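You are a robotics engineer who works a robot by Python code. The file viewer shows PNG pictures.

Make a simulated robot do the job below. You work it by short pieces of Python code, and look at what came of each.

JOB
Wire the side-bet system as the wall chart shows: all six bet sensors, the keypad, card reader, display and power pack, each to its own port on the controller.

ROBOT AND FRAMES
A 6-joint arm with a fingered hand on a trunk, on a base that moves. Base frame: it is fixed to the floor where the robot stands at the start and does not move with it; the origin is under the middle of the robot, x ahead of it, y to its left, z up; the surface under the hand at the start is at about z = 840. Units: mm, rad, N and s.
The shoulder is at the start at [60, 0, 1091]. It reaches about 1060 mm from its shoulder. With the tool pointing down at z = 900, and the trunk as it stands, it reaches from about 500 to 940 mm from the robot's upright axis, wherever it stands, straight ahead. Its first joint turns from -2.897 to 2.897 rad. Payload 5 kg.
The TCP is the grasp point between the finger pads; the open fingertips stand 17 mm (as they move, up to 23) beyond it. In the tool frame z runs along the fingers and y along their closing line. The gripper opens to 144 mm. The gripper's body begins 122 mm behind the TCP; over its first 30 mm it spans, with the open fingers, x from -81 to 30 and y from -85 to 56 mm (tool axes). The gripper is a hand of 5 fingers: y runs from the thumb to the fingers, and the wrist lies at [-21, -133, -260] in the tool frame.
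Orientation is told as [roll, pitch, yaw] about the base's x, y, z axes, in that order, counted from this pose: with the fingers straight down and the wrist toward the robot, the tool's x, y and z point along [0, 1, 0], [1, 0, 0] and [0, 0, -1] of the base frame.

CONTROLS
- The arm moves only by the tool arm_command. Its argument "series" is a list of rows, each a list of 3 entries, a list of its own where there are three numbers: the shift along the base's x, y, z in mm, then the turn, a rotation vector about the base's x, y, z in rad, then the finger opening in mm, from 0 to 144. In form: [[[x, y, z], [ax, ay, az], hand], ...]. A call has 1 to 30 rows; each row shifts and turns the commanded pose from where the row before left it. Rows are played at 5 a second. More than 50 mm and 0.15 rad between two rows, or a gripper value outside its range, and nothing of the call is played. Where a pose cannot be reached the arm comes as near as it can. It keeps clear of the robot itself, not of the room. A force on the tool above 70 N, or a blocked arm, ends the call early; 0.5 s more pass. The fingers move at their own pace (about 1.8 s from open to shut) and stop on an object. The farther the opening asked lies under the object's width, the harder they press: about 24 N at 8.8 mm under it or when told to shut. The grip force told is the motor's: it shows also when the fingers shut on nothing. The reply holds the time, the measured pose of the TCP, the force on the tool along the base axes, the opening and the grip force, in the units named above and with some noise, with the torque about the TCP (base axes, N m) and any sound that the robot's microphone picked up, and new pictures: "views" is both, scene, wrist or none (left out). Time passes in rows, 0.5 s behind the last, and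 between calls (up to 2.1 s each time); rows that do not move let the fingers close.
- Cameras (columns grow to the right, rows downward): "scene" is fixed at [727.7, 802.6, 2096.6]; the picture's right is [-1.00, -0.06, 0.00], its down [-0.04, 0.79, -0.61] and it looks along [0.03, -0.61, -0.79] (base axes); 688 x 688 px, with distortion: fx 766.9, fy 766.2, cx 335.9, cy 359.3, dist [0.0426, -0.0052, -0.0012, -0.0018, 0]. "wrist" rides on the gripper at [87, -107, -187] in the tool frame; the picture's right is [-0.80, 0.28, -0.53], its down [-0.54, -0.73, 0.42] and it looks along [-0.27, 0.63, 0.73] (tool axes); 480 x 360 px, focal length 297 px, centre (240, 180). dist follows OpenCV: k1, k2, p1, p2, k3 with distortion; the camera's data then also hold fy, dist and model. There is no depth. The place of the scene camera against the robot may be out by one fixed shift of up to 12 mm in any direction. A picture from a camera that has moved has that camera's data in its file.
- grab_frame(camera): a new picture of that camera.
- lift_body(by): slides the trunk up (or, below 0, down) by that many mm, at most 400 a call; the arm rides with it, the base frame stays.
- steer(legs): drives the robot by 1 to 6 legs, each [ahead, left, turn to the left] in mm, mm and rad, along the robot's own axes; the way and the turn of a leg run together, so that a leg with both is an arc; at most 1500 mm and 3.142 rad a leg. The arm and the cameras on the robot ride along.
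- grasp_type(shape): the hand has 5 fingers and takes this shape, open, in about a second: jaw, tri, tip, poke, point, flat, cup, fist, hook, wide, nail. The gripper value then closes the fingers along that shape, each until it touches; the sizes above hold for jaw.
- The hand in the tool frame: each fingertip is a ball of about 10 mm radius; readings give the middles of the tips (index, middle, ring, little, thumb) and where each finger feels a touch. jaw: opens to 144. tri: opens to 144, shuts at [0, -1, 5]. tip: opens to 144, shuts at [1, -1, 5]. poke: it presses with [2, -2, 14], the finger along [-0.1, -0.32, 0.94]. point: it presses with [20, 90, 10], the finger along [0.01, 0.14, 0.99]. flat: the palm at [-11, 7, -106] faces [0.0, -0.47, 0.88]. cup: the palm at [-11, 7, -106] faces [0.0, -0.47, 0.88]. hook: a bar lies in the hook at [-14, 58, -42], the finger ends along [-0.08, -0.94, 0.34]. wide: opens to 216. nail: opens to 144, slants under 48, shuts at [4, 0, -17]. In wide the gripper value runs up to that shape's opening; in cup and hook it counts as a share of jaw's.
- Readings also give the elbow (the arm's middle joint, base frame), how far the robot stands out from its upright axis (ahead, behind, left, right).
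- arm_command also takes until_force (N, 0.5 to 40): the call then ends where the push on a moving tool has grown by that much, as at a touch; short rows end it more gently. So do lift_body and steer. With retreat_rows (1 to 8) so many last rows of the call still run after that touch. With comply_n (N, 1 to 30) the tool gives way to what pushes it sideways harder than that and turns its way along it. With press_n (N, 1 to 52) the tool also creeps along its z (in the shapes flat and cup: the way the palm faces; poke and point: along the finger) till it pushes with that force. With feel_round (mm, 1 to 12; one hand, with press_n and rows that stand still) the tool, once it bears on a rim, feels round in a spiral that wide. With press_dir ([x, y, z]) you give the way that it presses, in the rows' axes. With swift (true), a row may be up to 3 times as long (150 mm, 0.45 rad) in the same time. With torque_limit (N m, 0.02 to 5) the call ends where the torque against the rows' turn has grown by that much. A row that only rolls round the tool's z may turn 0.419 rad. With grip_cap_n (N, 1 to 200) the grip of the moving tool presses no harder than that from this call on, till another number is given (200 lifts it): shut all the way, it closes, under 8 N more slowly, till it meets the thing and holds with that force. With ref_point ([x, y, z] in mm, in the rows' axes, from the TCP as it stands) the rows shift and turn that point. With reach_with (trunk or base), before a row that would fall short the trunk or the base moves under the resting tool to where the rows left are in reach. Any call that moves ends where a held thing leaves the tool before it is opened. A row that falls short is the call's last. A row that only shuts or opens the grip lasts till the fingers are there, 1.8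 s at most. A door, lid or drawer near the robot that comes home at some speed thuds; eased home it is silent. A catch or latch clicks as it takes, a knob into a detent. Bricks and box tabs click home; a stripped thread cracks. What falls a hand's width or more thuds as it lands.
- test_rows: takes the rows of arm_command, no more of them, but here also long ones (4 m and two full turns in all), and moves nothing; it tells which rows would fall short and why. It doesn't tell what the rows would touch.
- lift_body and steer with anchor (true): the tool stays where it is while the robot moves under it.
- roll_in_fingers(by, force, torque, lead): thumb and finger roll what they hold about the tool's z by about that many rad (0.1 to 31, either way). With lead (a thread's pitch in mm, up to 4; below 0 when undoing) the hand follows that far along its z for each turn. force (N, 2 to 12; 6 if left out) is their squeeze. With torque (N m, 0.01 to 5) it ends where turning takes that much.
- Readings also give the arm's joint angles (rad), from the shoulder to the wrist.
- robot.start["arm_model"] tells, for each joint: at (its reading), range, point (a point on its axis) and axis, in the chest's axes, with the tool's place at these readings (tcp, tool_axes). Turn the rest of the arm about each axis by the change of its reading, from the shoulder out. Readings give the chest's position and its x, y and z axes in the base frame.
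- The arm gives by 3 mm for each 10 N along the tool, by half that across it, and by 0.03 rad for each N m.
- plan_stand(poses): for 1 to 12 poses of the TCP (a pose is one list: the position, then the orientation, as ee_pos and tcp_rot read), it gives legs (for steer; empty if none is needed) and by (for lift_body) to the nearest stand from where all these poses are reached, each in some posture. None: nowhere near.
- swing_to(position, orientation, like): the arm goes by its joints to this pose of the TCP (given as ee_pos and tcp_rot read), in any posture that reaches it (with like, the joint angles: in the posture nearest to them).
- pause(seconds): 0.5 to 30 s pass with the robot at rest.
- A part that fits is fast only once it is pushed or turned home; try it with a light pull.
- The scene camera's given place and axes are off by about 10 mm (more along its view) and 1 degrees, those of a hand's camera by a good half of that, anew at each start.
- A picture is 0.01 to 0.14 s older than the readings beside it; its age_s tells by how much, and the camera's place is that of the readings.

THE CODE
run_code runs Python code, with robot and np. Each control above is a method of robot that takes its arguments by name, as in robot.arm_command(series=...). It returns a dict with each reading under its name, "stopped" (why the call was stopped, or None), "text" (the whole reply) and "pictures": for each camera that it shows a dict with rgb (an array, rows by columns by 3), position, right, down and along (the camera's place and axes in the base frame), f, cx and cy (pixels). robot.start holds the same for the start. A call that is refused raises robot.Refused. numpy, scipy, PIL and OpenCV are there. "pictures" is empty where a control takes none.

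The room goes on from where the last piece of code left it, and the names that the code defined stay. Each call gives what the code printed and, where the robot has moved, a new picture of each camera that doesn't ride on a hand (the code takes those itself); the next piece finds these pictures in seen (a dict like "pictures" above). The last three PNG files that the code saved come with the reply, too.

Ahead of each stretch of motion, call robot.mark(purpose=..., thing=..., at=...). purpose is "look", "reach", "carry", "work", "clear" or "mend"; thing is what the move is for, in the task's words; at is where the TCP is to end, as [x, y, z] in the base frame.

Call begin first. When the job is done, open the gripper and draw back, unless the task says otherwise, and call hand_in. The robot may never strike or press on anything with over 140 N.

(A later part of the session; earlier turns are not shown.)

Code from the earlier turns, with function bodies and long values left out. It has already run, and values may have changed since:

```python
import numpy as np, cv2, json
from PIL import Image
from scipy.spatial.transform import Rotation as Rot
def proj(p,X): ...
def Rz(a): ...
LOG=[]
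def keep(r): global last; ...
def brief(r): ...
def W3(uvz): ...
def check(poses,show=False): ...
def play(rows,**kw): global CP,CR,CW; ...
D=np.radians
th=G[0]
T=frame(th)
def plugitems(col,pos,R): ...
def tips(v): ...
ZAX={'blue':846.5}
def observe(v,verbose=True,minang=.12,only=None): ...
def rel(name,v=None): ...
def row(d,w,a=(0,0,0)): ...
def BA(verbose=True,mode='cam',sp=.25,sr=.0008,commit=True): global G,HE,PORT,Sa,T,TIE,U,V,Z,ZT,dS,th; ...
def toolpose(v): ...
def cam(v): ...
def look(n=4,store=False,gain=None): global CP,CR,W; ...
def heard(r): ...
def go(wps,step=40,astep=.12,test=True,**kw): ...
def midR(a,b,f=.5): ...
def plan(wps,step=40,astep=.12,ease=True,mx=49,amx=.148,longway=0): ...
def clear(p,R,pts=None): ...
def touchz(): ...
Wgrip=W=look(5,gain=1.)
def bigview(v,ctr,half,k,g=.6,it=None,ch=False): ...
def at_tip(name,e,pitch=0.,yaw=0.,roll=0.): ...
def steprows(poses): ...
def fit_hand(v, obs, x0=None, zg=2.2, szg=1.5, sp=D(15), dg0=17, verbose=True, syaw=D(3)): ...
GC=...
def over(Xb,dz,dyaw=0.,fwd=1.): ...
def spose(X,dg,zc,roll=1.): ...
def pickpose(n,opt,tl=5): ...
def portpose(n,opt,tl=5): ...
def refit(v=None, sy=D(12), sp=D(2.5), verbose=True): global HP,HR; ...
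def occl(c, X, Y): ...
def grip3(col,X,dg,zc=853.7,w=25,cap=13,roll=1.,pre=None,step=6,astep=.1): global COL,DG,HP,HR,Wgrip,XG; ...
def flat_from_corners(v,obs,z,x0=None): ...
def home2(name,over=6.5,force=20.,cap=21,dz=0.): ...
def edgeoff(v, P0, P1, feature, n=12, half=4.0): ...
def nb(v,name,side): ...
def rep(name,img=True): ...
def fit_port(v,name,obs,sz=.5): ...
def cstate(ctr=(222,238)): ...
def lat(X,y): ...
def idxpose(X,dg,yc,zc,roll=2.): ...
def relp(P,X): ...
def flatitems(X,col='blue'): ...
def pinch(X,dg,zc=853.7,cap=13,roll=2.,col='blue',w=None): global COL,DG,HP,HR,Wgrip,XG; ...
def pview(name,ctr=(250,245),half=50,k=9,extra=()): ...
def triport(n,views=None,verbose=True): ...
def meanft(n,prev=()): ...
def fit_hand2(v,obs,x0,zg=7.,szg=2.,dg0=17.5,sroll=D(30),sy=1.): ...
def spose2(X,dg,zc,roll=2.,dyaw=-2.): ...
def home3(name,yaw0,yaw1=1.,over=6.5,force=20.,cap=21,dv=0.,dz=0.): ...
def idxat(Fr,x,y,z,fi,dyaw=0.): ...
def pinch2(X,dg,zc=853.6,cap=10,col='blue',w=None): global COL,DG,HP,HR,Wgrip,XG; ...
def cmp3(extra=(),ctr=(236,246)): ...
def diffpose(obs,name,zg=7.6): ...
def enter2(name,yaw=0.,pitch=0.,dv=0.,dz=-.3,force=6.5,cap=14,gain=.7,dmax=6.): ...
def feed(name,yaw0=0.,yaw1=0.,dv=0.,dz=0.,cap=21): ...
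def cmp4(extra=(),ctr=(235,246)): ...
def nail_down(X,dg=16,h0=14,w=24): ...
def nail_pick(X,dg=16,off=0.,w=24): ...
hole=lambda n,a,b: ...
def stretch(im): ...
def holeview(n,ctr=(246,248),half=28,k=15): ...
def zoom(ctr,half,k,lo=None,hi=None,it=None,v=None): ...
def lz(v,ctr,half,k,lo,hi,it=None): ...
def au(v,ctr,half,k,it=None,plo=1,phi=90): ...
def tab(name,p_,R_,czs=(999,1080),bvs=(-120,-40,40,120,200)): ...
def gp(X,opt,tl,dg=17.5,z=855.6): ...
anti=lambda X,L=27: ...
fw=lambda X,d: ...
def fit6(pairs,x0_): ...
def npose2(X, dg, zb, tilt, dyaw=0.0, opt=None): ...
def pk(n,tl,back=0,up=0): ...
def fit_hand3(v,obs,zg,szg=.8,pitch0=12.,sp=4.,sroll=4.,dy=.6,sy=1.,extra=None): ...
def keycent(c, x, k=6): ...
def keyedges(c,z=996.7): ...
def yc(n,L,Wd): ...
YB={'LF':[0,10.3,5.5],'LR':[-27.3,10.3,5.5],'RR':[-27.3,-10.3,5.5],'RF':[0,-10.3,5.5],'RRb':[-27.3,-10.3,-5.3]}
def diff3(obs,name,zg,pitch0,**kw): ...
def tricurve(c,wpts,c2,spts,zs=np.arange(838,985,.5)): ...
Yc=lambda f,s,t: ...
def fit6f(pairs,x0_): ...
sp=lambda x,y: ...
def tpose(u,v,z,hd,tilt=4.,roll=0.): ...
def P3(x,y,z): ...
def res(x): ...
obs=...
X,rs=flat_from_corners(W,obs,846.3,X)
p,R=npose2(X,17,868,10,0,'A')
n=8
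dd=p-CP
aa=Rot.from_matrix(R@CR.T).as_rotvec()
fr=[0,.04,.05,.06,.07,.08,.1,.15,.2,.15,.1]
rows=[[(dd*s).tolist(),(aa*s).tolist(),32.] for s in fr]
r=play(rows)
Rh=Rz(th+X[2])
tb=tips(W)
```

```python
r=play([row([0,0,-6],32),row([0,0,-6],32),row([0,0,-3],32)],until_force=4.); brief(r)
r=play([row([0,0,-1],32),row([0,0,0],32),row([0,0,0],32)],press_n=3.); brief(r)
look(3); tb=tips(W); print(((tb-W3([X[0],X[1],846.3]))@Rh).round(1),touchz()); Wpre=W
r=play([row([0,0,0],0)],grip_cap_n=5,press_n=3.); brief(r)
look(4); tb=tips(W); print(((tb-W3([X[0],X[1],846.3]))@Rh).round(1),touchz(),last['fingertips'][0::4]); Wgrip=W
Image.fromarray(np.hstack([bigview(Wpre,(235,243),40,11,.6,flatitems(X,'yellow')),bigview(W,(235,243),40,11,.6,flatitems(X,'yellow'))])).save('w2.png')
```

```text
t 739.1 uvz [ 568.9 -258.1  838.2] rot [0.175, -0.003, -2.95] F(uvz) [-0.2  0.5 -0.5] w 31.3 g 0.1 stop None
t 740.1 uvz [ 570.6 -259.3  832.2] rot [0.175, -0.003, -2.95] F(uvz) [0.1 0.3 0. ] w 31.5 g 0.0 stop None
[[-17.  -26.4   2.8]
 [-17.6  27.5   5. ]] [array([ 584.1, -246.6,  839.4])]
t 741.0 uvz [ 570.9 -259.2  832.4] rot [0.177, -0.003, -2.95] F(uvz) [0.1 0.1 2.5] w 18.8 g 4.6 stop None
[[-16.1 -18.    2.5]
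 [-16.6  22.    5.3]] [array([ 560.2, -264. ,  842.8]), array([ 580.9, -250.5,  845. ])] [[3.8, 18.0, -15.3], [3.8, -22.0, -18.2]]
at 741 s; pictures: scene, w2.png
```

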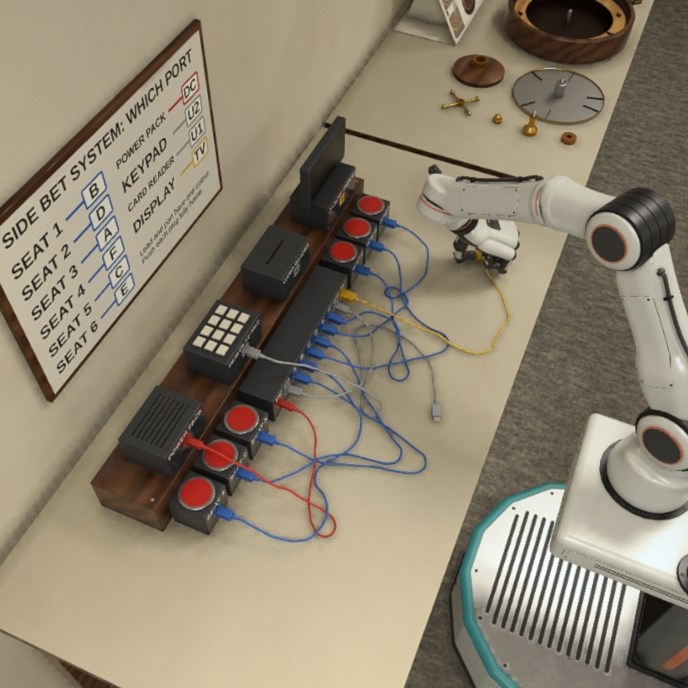

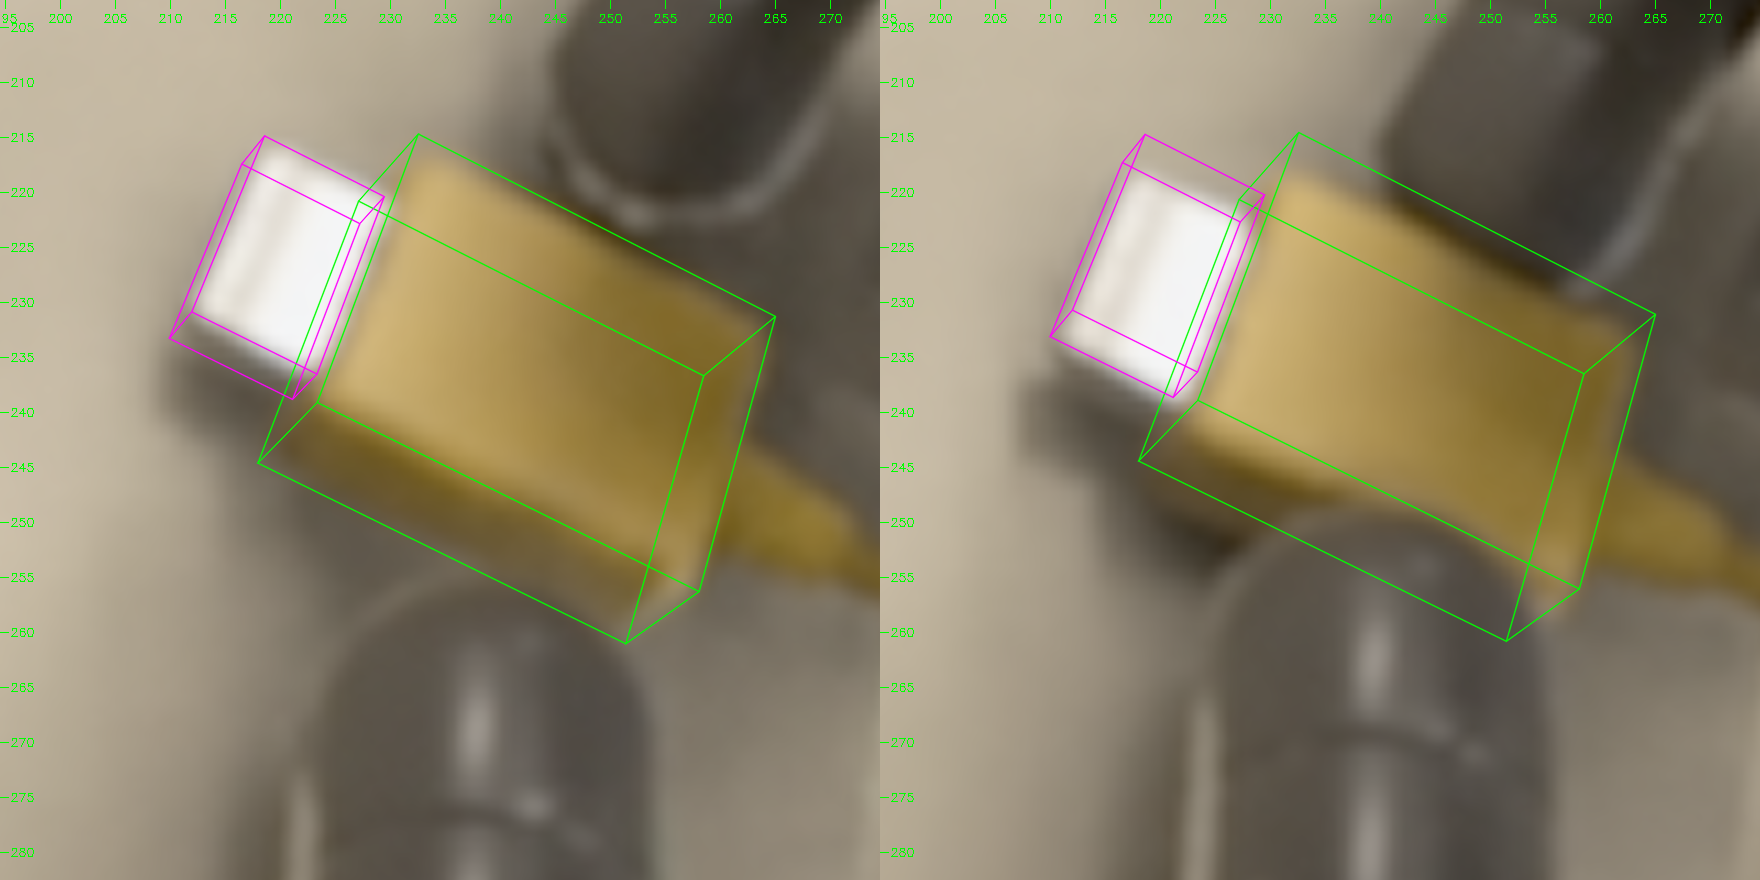

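```python
obs=[(YB['RF'],(231.7,217.8)),(YB['RR'],(264,232)),(YB['LF'],(222.6,242.2)),([9,-7,2.25],(217.3,218)),([9,7,2.25],(210.2,234.2))]
Xg,rs=flat_from_corners(W,obs,846.0,X); print(Xg[:2],np.degrees(Xg[2]),rs.round(1))
p,R=toolpose(W); HP=R.T@(W3([Xg[0],Xg[1],846.0])-p); HR=R.T@Rz(th+Xg[2]); HP0,HR0=HP.copy(),HR.copy()
f=np.array(last['fingertips'])[[0,4]]; mid=f.mean(0); t=(mid[0]-HP[0])/HR[0,0]; print('HP',HP.round(1),'grip behind face',-t,'axis-mid',(HP+HR[:,0]*t-mid).round(1)); DG=-t
robot.mark(purpose='carry',thing='display lead plug (yellow) to the DISPLAY port',at=at_tip('DP',[8,0,0])[0].tolist())
r=play([row([0,0,4],0),row([0,0,8],0),row([0,0,8],0),row([0,0,10],0),row([0,0,10],0)],grip_cap_n=10); brief(r)
look(4); print(last['fingertips'][0::4],touchz())
p,R=toolpose(W); it=plugitems('yellow',p+R@HP,R@HR)
Image.fromarray(np.hstack([bigview(W,(235,243),40,11,.6),bigview(W,(235,243),40,11,.6,it)])).save('w2.png')
```

```text
[ 581.283 -272.514] -56.466096821989744 [-0.7 -0.4 -0.3  0.7  0.3 -0.1 -0.3 -0.2  0.8  0.1]
HP [19.  -2.3 -9.7] grip behind face 15.456809214666592 axis-mid [0.  0.3 4.3]
t 742.5 uvz [ 570.2 -259.7  871.8] rot [0.175, -0.003, -2.948] F(uvz) [ 0.2  0.1 -0.7] w 15.6 g 4.6 stop None
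[[4.7, 17.2, -16.1], [3.8, -22.0, -18.2]] [array([ 563.8, -266.5,  889.1]), array([ 581.1, -254.6,  891. ])]
at 742 s; pictures: scene, w2.png
```

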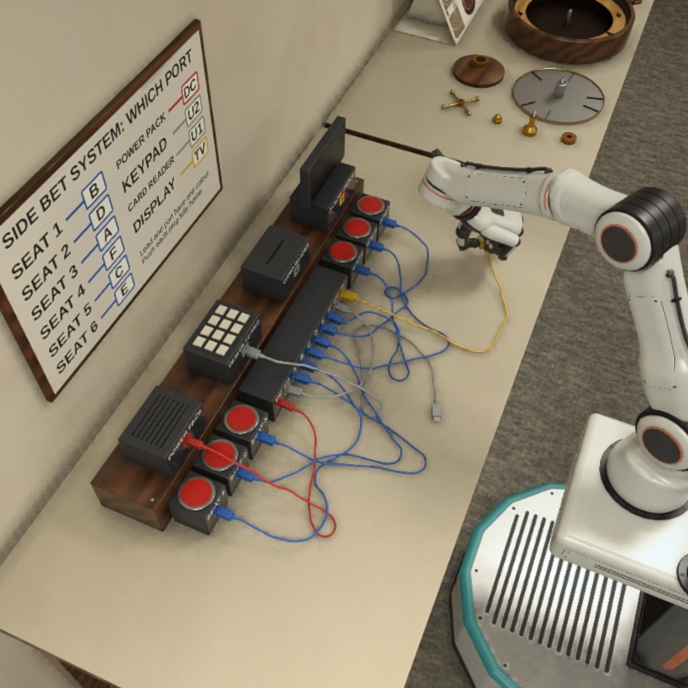

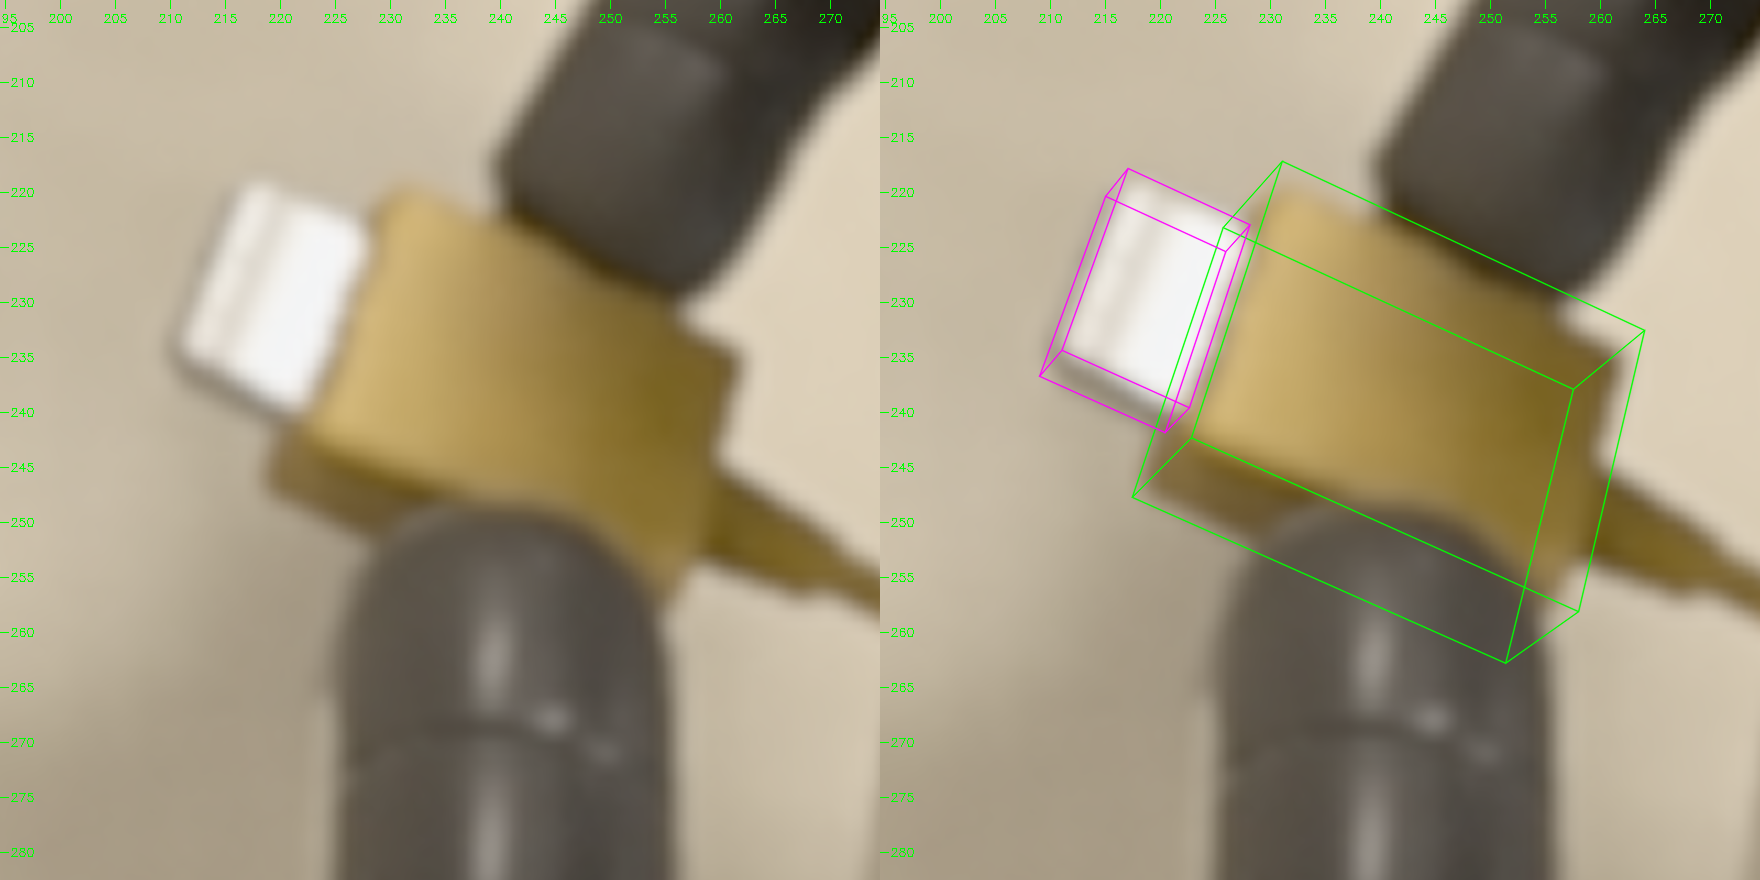

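```python
print({k:(PORT[k]@T).round(1) for k in ['KP','CR','DP','TV','U2','S4','S5','S6']})
ob=triport('DP'); print(); ob=triport('KP'); print(); ob=triport('CR')
pa,Ra=at_tip('DP',[-130,-2.4,4])
wps=[(CP+T@np.array([35,15,45]),midR(CR,Ra,.3),0),(pa+T@np.array([-45,-12,0]),midR(CR,Ra,.85),0),(pa,Ra,0)]
rows,poses=plan(wps,30,.11); print(len(rows),check(poses))
pb,Rb=at_tip('DP',[9,-2.4,0]); print(check(poses+[(pa+(pb-pa)*s,Rb) for s in np.linspace(0,1,8)]), (pb@T).round(1))
```

```text
{'KP': array([879.5, 264.3, 958.5]), 'CR': array([879.5,  44.5, 958.5]), 'DP': array([ 879.5, -183.8,  958.5]), 'TV': array([799.6,  -4.3, 873.5]), 'U2': array([799.6,  28.7, 873.5]), 'S4': array([799.6, -85.9, 873.8]), 'S5': array([ 799.6, -165.7,  873.8]), 'S6': array([ 799.6, -246.1,  873.5])}
7.2 cam [ 704.  313. 1115.] hit-port [-1.5 -0.1] dir [ 0.32 -0.9  -0.28]
260.1 cam [ 519.   28. 1065.] hit-port [-2.6  1. ] dir [ 0.83 -0.5  -0.24]
304.7 cam [ 573.   55. 1094.] hit-port [-3.4  0.6] dir [ 0.74 -0.59 -0.33]
306.9 cam [ 456.   55. 1095.] hit-port [-2.8  0. ] dir [ 0.84 -0.48 -0.27]
310.6 cam [ 453.   46. 1071.] hit-port [-1.8  0.3] dir [ 0.86 -0.46 -0.22]
311.8 cam [ 452.   46. 1070.] hit-port [-1.9 -0. ] dir [ 0.86 -0.46 -0.22]
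312.9 cam [ 423.   34. 1061.] hit-port [-3.3  0.5] dir [ 0.88 -0.43 -0.2 ]
315.0 cam [ 417.   25. 1060.] hit-port [-2.2  0.5] dir [ 0.89 -0.41 -0.19]
333.4 cam [ 423.   21. 1083.] hit-port [-2.1  0.1] dir [ 0.88 -0.4  -0.24]
345.1 cam [ 847.  -70. 1083.] hit-port [-4.8 -2.9] dir [ 0.18 -0.67 -0.72]
352.0 cam [ 847.  -69. 1082.] hit-port [-6.6 -5.6] dir [ 0.18 -0.67 -0.72]
355.9 cam [ 820.  -70. 1083.] hit-port [-3.5 -1.1] dir [ 0.33 -0.65 -0.69]

0.0 cam [ 408.   32. 1358.] hit-port [0.7 0.3] dir [ 0.71  0.35 -0.6 ]
2.4 cam [ 453.   40. 1359.] hit-port [-0.6 -0.5] dir [ 0.68  0.36 -0.64]
21.9 cam [ 762.  457. 1096.] hit-port [0.6 0.7] dir [ 0.45 -0.73 -0.52]
26.1 cam [ 813.  481. 1090.] hit-port [-1.3 -1.1] dir [ 0.25 -0.83 -0.5 ]
193.6 cam [ 491.  530. 1038.] hit-port [-0.1  0.7] dir [ 0.81 -0.56 -0.16]
275.1 cam [ 843.  370. 1073.] hit-port [-0.7 -0.8] dir [ 0.23 -0.66 -0.72]
300.7 cam [ 832.  354. 1096.] hit-port [-1.6 -1.4] dir [ 0.27 -0.53 -0.8 ]
321.0 cam [ 854.  368. 1081.] hit-port [-2.1 -2. ] dir [ 0.15 -0.64 -0.75]
328.8 cam [ 836.  368. 1113.] hit-port [-1.6 -1.9] dir [ 0.23 -0.54 -0.81]
440.8 cam [ 642. -357. 1062.] hit-port [4.5 0.5] dir [ 0.35  0.92 -0.15]
511.2 cam [ 647. -191. 1059.] hit-port [ 1.8 -0.4] dir [ 0.44  0.87 -0.19]

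0.0 cam [ 408.   32. 1358.] hit-port [2.1 0.6] dir [ 0.76  0.02 -0.65]
2.4 cam [ 453.   40. 1359.] hit-port [-0.3  0.7] dir [ 0.73  0.01 -0.68]
5.4 cam [ 596.  232. 1153.] hit-port [-0.6 -0.8] dir [ 0.72 -0.48 -0.5 ]
7.2 cam [ 704.  313. 1115.] hit-port [-1.3 -0. ] dir [ 0.49 -0.75 -0.44]
83.8 cam [ 493.  437. 1056.] hit-port [-2.6  0.7] dir [ 0.69 -0.7  -0.17]
193.6 cam [ 491.  530. 1038.] hit-port [-0.6  1.2] dir [ 0.62 -0.77 -0.12]
242.3 cam [ 573.   20. 1114.] hit-port [-1.1 -0.5] dir [ 0.89  0.07 -0.45]
662.6 cam [ 413.  214. 1060.] hit-port [0.1 0.3] dir [ 0.92 -0.33 -0.2 ]
695.5 cam [ 526.  357. 1083.] hit-port [-1.9 -0.6] dir [ 0.72 -0.64 -0.26]
11 (np.float64(1.5722151841101263e-05), np.float64(0.06356580755296282), array([ 0.336,  0.386,  0.   ,  1.552, -1.018,  1.126,  1.374]))
(np.float64(6.29674334824716e-05), np.float64(0.1342641383584432), array([ 0.27 ,  0.828,  0.   ,  0.866, -1.042,  1.409,  1.162])) [ 862.5 -187.8  945.6]
at 742 s; pictures: none, as the robot has not moved
```

```python
PORT['DP']=W3([879.3,-186.2,958.8])
pa,Ra=at_tip('DP',[-110,0,4])
wps=[(CP+T@np.array([35,15,45]),midR(CR,Ra,.3),0),(pa+T@np.array([-50,-12,0]),midR(CR,Ra,.85),0),(pa,Ra,0)]
r=go(wps,step=30,astep=.11,grip_cap_n=12)
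look(6,store=True); print(last['fingertips'][0::4],touchz()); observe(W); Wa=W
p,R=toolpose(W); it=plugitems('yellow',p+R@HP,R@HR); c=cam(W)
im=(255*(np.clip(c['f32'],0,255)/255)**.8).astype(np.uint8)
Image.fromarray(cv2.resize(im,None,fx=3,fy=3,interpolation=cv2.INTER_CUBIC)).save('w.png')
Image.fromarray(np.hstack([bigview(W,(235,243),40,11,.6),bigview(W,(235,243),40,11,.6,it)])).save('w2.png')
print(proj(c,PORT['DP']))
```

```text
t 745.1 uvz [ 740.2 -185.8  949.5] rot [0.174, -0.01, -1.963] F(uvz) [ 0.3  0.1 -0.8] w 14.5 g 5.4 stop None
[[3.9, 16.4, -15.5], [3.0, -20.7, -18.7]] [array([ 741.4, -194.9,  967. ]), array([ 741.1, -174.2,  969.3])]
b5 [ 2.1  0.1 25.5] 0.03 | b6 [ 2.  -0.1 25.3] 0.04 | DP [1.3 0.7 2. ] 0.06
[ 59.966 159.208]
at 746 s; pictures: scene, w.png, w2.png
```

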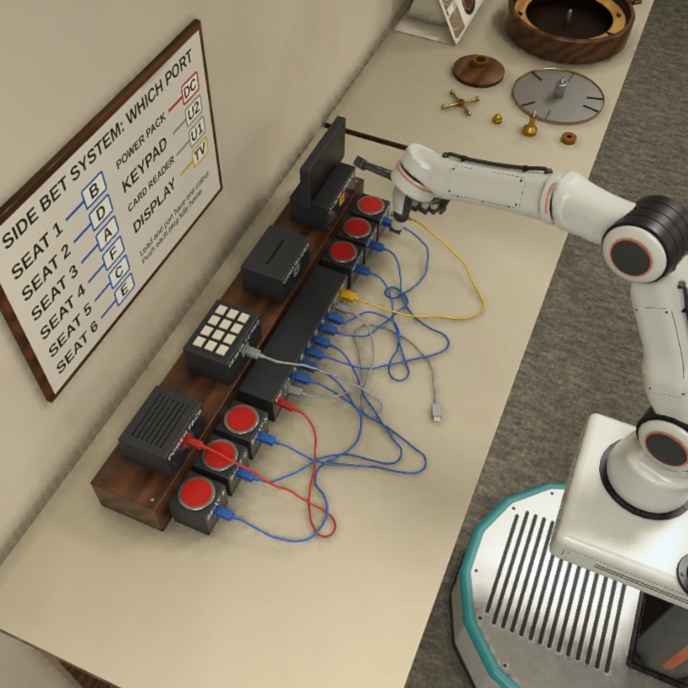

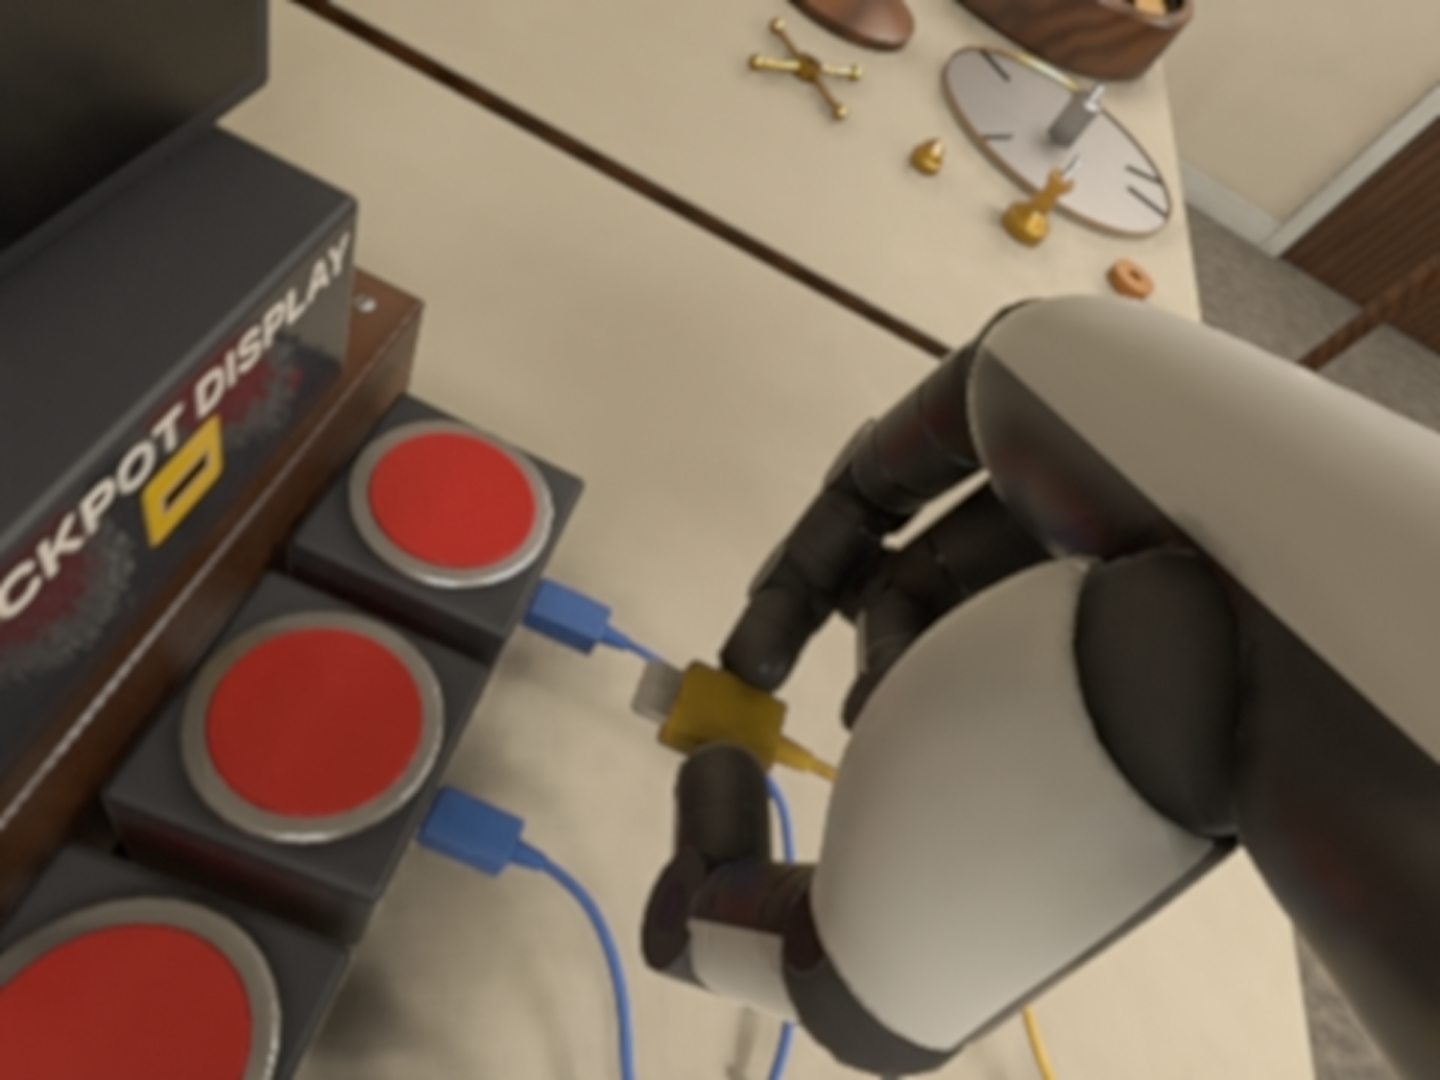

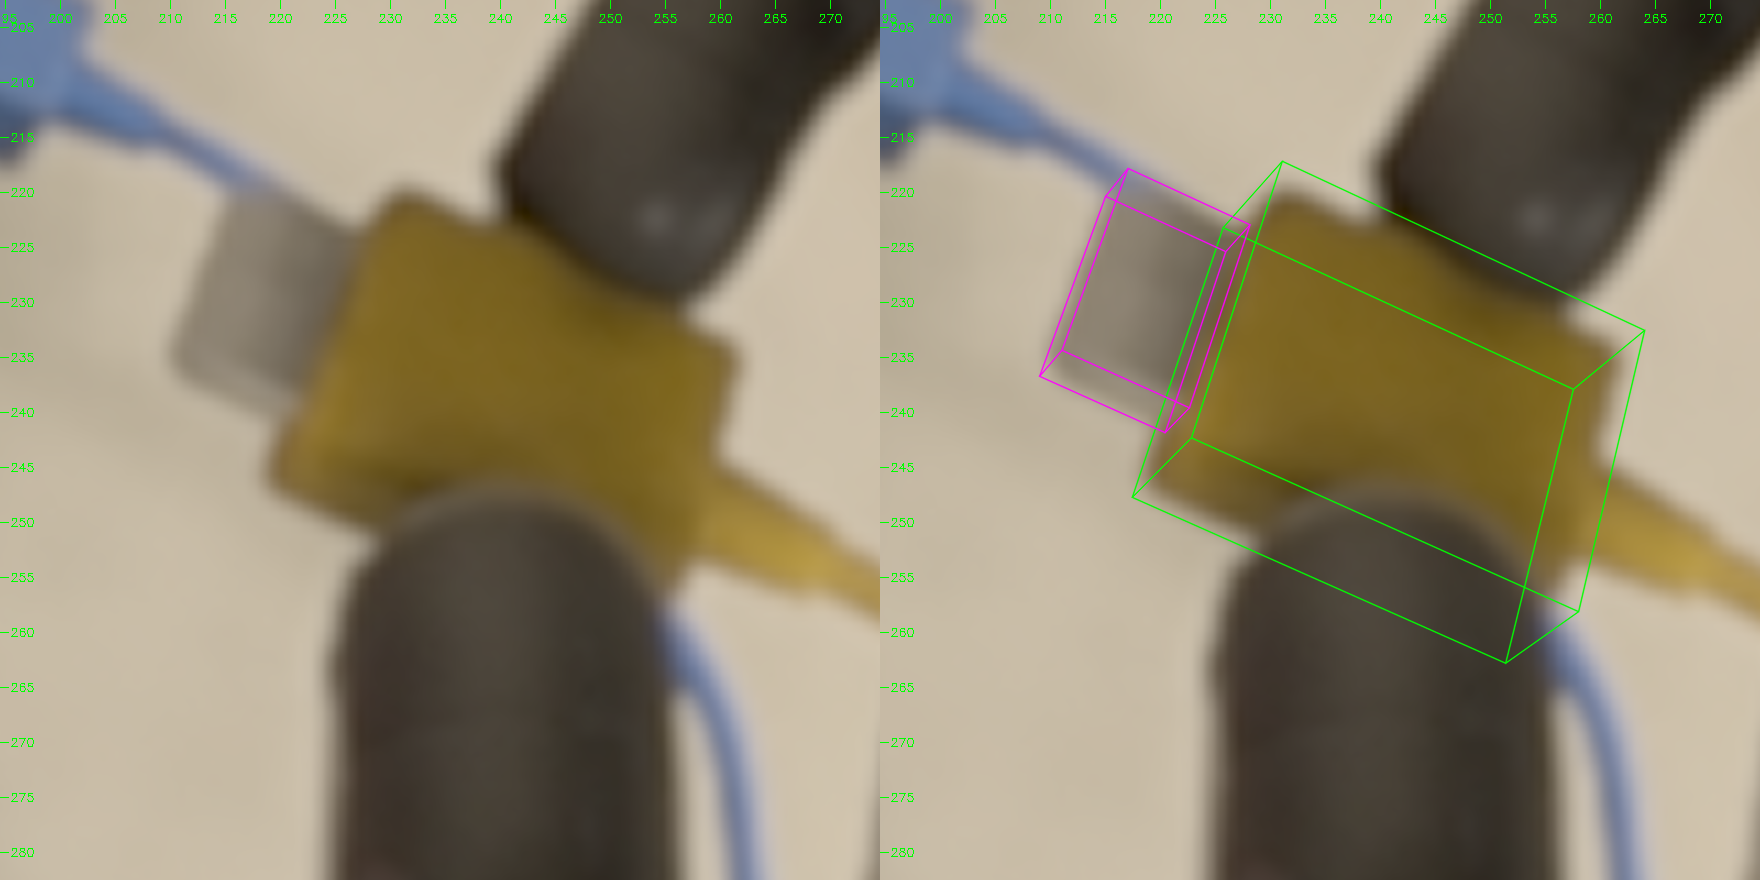

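```python
def sharp(v,ctr,half,k,g=.6,it=None):
    v2=dict(v); f=v['f32']; b=cv2.GaussianBlur(f,(0,0),1.3); v2['f32']=f+1.2*(f-b); return bigview(v2,ctr,half,k,g,it)
Image.fromarray(np.hstack([sharp(Wgrip,(236,236),32,15),sharp(W,(236,236),32,15,.5)])).save('w2.png')
p,R=toolpose(W)
print('touch tool',[t for t in last['touch'] if t], 'HP',HP.round(1))
ob=triport('DP',[W])
for l in LOG:
    if 560<l['time']<640 and l.get('grip_force',0)>3 and (np.array(l['ee_pos'])@T)[2]>930: print(l['time'],(np.array(l['ee_pos'])@T).round(1),l['tcp_rot'],(np.array(l['wrist_force'])@T).round(1),l['gripper_width'],l['grip_force'],[t for t in (l.get('touch') or []) if t],heard(l))
```

```text
touch tool [[3.8, 8.4, -15.7], [3.2, -12.2, -18.3]] HP [19.  -2.3 -9.7]
745.1 cam [ 799.  -81. 1150.] hit-port [-1.1 -2.3] dir [ 0.34 -0.45 -0.82]
628.6 [822.8 264.5 945.8] [0.246, 0.06, -2.047] [0.  0.5 0.9] 11.4 9.0 [[3.5, 6.9, -15.3], [3.6, -9.6, -18.2]] []
629.7 [848.6 266.1 946.8] [0.248, 0.062, -2.081] [-0.5 -0.2  0.3] 10.7 11.9 [[3.6, 8.0, -15.7], [4.1, -9.1, -18.5]] []
630.3 [851.3 263.4 944.5] [0.248, 0.062, -2.089] [-0.4  0.4  0.1] 10.7 12.1 [[3.7, 7.5, -15.6], [3.8, -9.4, -17.0]] []
631.9 [854.6 265.6 944.5] [0.249, 0.061, -2.09] [-2.5 -0.2  0.4] 10.2 15.1 [[3.1, 8.1, -15.6], [2.2, -9.0, -18.1]] []
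633.8 [857.6 264.  947.7] [0.249, 0.061, -2.09] [-2.8  0.3  0.3] 10.6 15.0 [[3.3, 7.8, -16.0], [2.9, -8.9, -17.9]] []
635.2 [866.2 264.  946.7] [0.245, 0.058, -2.085] [-17.7  -0.6   0.8] 10.5 21.3 [[4.1, 7.9, -15.8], [1.2, -9.5, -17.9]] ['heard: snap']
at 746 s; pictures: w2.png
```

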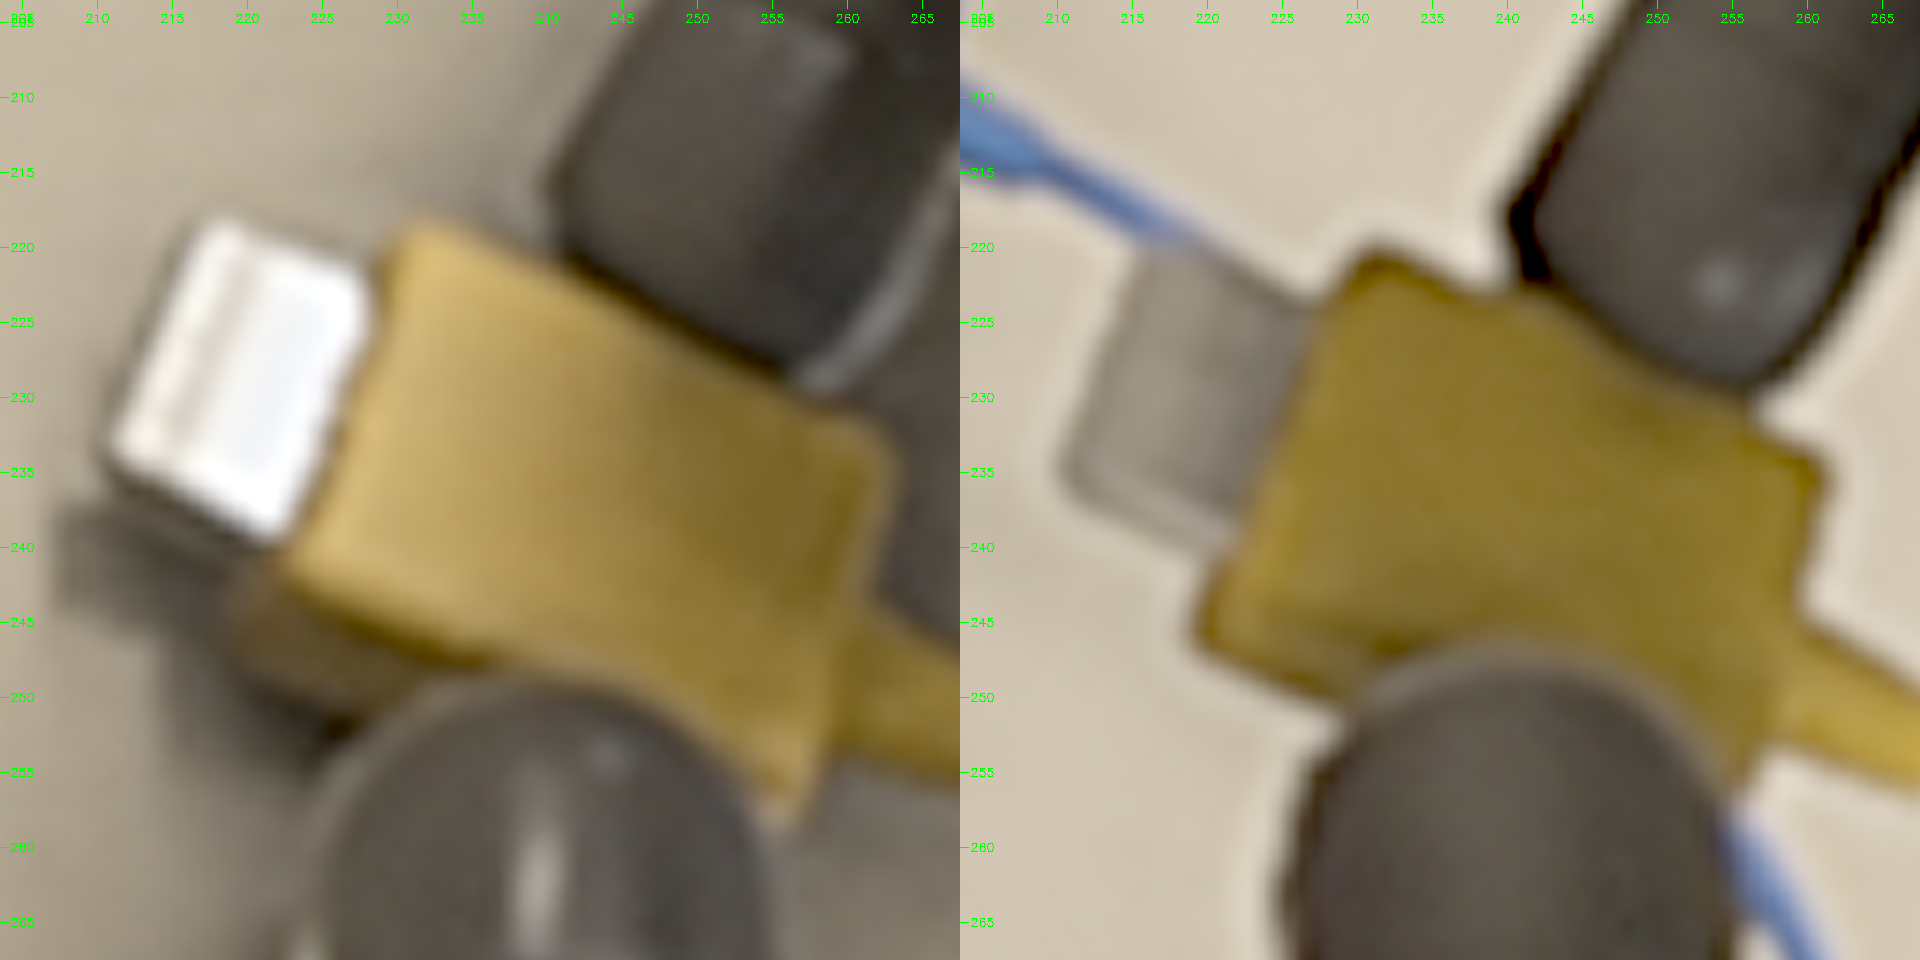

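```python
for l in LOG:
    if 612<l['time']<700: print(l['time'],(np.array(l['ee_pos'])@T).round(0),(np.array(l['wrist_force'])@T).round(1),l['gripper_width'],l['grip_force'],[t for t in (l.get('touch') or []) if t],heard(l))
print([ (l['time'],round(float((np.array(l['wrist_force'])@T)[0]),1),l['grip_force']) for l in LOG if heard(l)])
print(LOG[-1]['text']); print(LOG[-2]['text']); print(LOG[-3]['text'])
```

```text
613.1 [519. 402. 893.] [ 0.2  0.2 -0.5] 30.1 0.2 [] []
616.7 [560. 377. 918.] [ 0.8 -0.1  0.3] 31.4 0.1 [] []
618.8 [569. 368. 850.] [-0.6  0.7  0.5] 24.3 0.1 [] []
620.2 [569. 369. 837.] [-1.2  0.3 -0.6] 24.3 0.1 [] []
620.9 [570. 370. 835.] [0.3 0.1 0.2] 24.3 0.0 [] []
622.9 [570. 372. 833.] [-0.7 -1.4  5. ] 13.7 4.7 [[3.0, 9.6, -15.1], [1.0, -9.4, -14.0]] []
623.9 [569. 366. 854.] [-0.2 -1.   0.1] 11.5 8.2 [[4.5, 8.4, -16.6], [3.6, -8.8, -17.8]] []
628.6 [823. 265. 946.] [0.  0.5 0.9] 11.4 9.0 [[3.5, 6.9, -15.3], [3.6, -9.6, -18.2]] []
629.7 [849. 266. 947.] [-0.5 -0.2  0.3] 10.7 11.9 [[3.6, 8.0, -15.7], [4.1, -9.1, -18.5]] []
630.3 [851. 263. 944.] [-0.4  0.4  0.1] 10.7 12.1 [[3.7, 7.5, -15.6], [3.8, -9.4, -17.0]] []
631.9 [855. 266. 944.] [-2.5 -0.2  0.4] 10.2 15.1 [[3.1, 8.1, -15.6], [2.2, -9.0, -18.1]] []
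633.8 [858. 264. 948.] [-2.8  0.3  0.3] 10.6 15.0 [[3.3, 7.8, -16.0], [2.9, -8.9, -17.9]] []
635.2 [866. 264. 947.] [-17.7  -0.6   0.8] 10.5 21.3 [[4.1, 7.9, -15.8], [1.2, -9.5, -17.9]] ['heard: snap']
637.1 [863. 263. 945.] [-0.4  0.7 -0.5] 29.9 0.0 [] []
643.9 [515. 406. 910.] [-0.6  0.1 -0.5] 59.5 0.0 [] []
644.8 [513. 406. 910.] [ 0.4 -0.5  0.3] 132.7 0.0 [] []
647.4 [522. 400. 871.] [ 0.5 -0.1  0.5] 29.8 0.1 [] []
648.6 [523. 404. 860.] [-1.9 -1.2  5. ] 28.6 0.0 [[6.2, -29.3, 18.0]] []
649.6 [522. 403. 859.] [0.8 0.3 0.7] 23.2 8.9 [[0.6, 10.4, 6.7], [0.7, -10.9, 5.6]] []
651.9 [526. 318. 896.] [ 0.5 -0.7 -0.4] 8.0 0.0 [] []
652.9 [526. 318. 896.] [-0.7  0.1  1. ] 130.9 0.1 [] []
655.7 [527. 339. 850.] [-0.3  0.3 -0.2] 32.0 0.1 [] []
657.0 [525. 339. 836.] [0.1 0.7 0.2] 30.4 0.1 [] []
657.9 [526. 339. 835.] [-0.8  0.7  2.1] 31.0 0.0 [[7.8, 19.6, -5.9]] []
659.4 [528. 340. 834.] [0.2 0.4 1.7] 17.8 4.5 [[5.8, 11.0, -13.5], [2.8, -11.1, -18.8]] []
660.3 [526. 339. 847.] [-0.1 -0.4  0.2] 15.8 9.7 [[3.8, 9.8, -17.1], [3.0, -10.2, -18.0]] []
662.6 [538. 169. 869.] [-0.5  0.9 -0.3] 15.7 9.9 [[4.4, 9.9, -17.0], [2.5, -11.3, -17.3]] []
664.3 [542. 177. 848.] [0.4 0.5 0.4] 15.7 10.3 [[4.0, 9.8, -17.4], [2.8, -11.2, -17.6]] []
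665.5 [543. 176. 844.] [0.4 0.  1.4] 16.3 8.5 [[3.8, 9.1, -17.7], [2.4, -12.7, -16.0]] []
666.6 [542. 177. 843.] [-0.3 -0.2  3. ] 16.4 8.0 [[3.8, 10.3, -18.0], [1.9, -12.0, -15.5]] []
668.3 [542. 177. 843.] [ 0.4  0.3 -0.4] 35.8 0.1 [] []
670.0 [539. 179. 897.] [0.  0.8 0.6] 35.8 0.0 [] []
670.9 [539. 179. 897.] [ 0.6 -0.3  0.3] 139.7 0.1 [] []
675.5 [540. 182. 866.] [0.3 0.4 0.5] 31.8 0.0 [] []
677.1 [541. 182. 863.] [-0.1  0.7  0.9] 15.0 12.9 [[0.1, 10.4, 4.8], [-0.2, -10.9, 4.9]] []
679.8 [608.  29. 922.] [ 0.3 -0.8  0.3] 16.3 13.7 [[1.5, 10.6, 6.1], [0.9, -10.9, 3.6]] []
683.1 [752. -10. 883.] [ 0.2 -1.2 -0.1] 16.3 13.7 [[0.9, 9.7, 4.7], [1.6, -11.1, 3.7]] []
684.2 [766.  -8. 883.] [ 0.7  0.5 -0.2] 14.1 15.3 [[1.2, 9.6, 6.0], [-0.2, -10.5, 5.4]] []
686.5 [773.  -7. 883.] [-1.9 -0.1  0.8] 15.4 16.7 [[2.5, 10.6, 5.1], [0.8, -11.2, 3.7]] []
687.6 [779.  -6. 884.] [-14.4   1.6   0.7] 15.4 20.2 [[0.8, 13.1, 5.1], [2.2, -11.0, 3.3]] ['heard: snap']
689.6 [769.  -8. 898.] [ 0.7 -0.5  0.2] 25.1 0.0 [] []
695.5 [607. 257. 888.] [0.3 0.1 1.2] 27.4 0.0 [] []
697.1 [607. 256. 865.] [0.8 0.3 0.4] 27.4 0.1 [] []
697.6 [607. 256. 863.] [-0.9  0.  -1.4] 27.4 0.1 [] []
698.8 [607. 255. 863.] [-0.2 -1.   0.6] 12.9 8.3 [[1.6, 5.9, 3.3], [0.7, -7.0, 6.2]] []
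[(30.6, -14.1, 19.9), (41.3, -16.7, 20.1), (60.3, -14.4, 24.6), (77.1, -17.4, 21.9), (97.9, -15.9, 24.1), (117.1, -13.9, 24.4), (180.8, -9.3, 21.7), (235.3, 1.8, 22.0), (326.4, -16.9, 21.9), (374.3, -14.4, 21.3), (423.9, -14.6, 13.9), (444.5, -16.9, 21.9), (492.7, -12.3, 21.1), (516.0, -19.2, 20.5), (539.5, -15.6, 21.4), (580.1, -15.5, 20.9), (635.2, -17.7, 21.3), (687.6, -14.4, 20.2)]
time: 745.1
ee_pos: [629.4, -431.6, 949.5]
tcp_rot: [0.174, -0.01, -1.963]
wrist_force: [0.3, 0.0, -0.8]
torque: [-0.01, -0.02, -0.02]
gripper_width: 14.5
grip_force: 5.4
shape: nail
fingertips: [[3.9, 16.4, -15.5], [-12.1, -3.2, -82.9], [-35.9, -5.8, -92.9], [-53.6, -8.3, -100.2], [3.0, -20.7, -18.7]]
touch: [[3.8, 8.4, -15.7], -, -, -, [3.2, -12.2, -18.3]]
joint angles: [0.321, 0.424, 0.0, 1.494, -1.026, 1.154, 1.365]
elbow: [306.7, -30.7, 1306.7]
joints allow a turn about the tool's z of: [1.047, -0.873]
trunk travel left (down, up): [-408.0, 182.0]
robot x, y, heading: [110.0, 104.3, -0.356]
stands out: [745.0, 319.0, 319.0, 398.0]
chest position: [110.7, 103.6, 999.3]
chest axes: [[0.9373, -0.3485, -0.0012], [0.3485, 0.9373, 0.0002], [0.001, -0.0006, 1.0]]
time: 742.5
ee_pos: [444.3, -441.8, 871.8]
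tcp_rot: [0.175, -0.003, -2.948]
wrist_force: [0.2, 0.0, -0.7]
torque: [-0.01, 0.0, -0.03]
gripper_width: 15.6
grip_force: 4.6
shape: nail
fingertips: [[4.7, 17.2, -16.1], [-12.1, -4.3, -79.5], [-37.0, -7.7, -90.0], [-52.1, -9.3, -98.1], [3.8, -22.0, -18.2]]
touch: [[4.7, 9.2, -16.3], -, -, -, [3.9, -11.7, -18.4]]
joint angles: [0.475, 0.511, 0.0, 1.56, -1.133, 1.628, 1.925]
elbow: [305.1, -68.3, 1287.8]
joints allow a turn about the tool's z of: [1.92, -1.745]
trunk travel left (down, up): [-408.0, 182.0]
robot x, y, heading: [110.0, 104.3, -0.356]
stands out: [652.0, 319.0, 319.0, 440.0]
chest position: [110.5, 103.5, 999.3]
chest axes: [[0.9373, -0.3484, -0.001], [0.3484, 0.9373, 0.0005], [0.0008, -0.0008, 1.0]]
time: 741.0
ee_pos: [445.1, -441.5, 832.4]
tcp_rot: [0.177, -0.003, -2.95]
wrist_force: [0.1, 0.1, 2.5]
torque: [-0.03, -0.03, 0.03]
gripper_width: 18.8
grip_force: 4.6
shape: nail
fingertips: [[3.8, 18.0, -15.3], [-11.8, -5.1, -67.6], [-34.4, -9.9, -78.5], [-52.2, -10.4, -87.3], [3.8, -22.0, -18.2]]
touch: [[0.5, 11.3, -9.8], -, -, -, [0.1, -13.4, -12.1]]
joint angles: [0.475, 0.562, 0.0, 1.588, -1.114, 1.55, 2.005]
elbow: [316.5, -81.3, 1278.0]
joints allow a turn about the tool's z of: [1.92, -1.745]
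trunk travel left (down, up): [-408.0, 182.0]
robot x, y, heading: [110.0, 104.3, -0.356]
stands out: [652.0, 319.0, 319.0, 441.0]
chest position: [110.4, 103.6, 999.3]
chest axes: [[0.9373, -0.3484, -0.0009], [0.3484, 0.9373, 0.0004], [0.0007, -0.0007, 1.0]]
at 746 s; pictures: none, as the robot has not moved
```

```python
HP=HP0+HR0@np.array([0,0,-1.0]); HR=HR0.copy()
PORT['DP']=W3([878.8,-186.2,958.8])
look(2,gain=1.)
pb,Rb=at_tip('DP',[-20,0,0],yaw=-1.5); print(clear(*at_tip('DP',[9,0,0])))
r=go([(pb,Rb,0)],step=25,grip_cap_n=16)
look(6,store=True); print(last['fingertips'],last['touch']); observe(W,minang=.03); rel('DP',W)
p,R=toolpose(W); it=plugitems('yellow',p+R@HP,R@HR); c=cam(W)
im=(255*(np.clip(c['f32'],0,255)/255)**.8).astype(np.uint8)
Image.fromarray(cv2.resize(im,None,fx=3,fy=3,interpolation=cv2.INTER_CUBIC)).save('w.png')
Image.fromarray(np.hstack([sharp(W,(220,230),48,10,.55),sharp(W,(220,230),48,10,.55,it+[hole('DP',7,2.25)] if False else it)])).save('w2.png')
```

```text
(np.float64(8.8), 'DP', 14)
t 747.1 uvz [ 833.2 -188.7  945.3] rot [0.182, 0.004, -1.993] F(uvz) [-0.8 -0.3  0.3] w 14.0 g 6.6 stop None
[[3.5, 16.8, -16.3], [-11.8, -2.7, -84.5], [-35.9, -5.8, -92.9], [-53.6, -8.3, -100.2], [3.0, -20.7, -18.7]] [[4.1, 9.1, -15.5], None, None, None, [2.9, -11.8, -18.1]]

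tip-port uvz [-19.26  -1.83  -0.44] roll,pitch,yaw [ 0.35 -0.3  -1.63]
at 747 s; pictures: scene, w.png, w2.png
```

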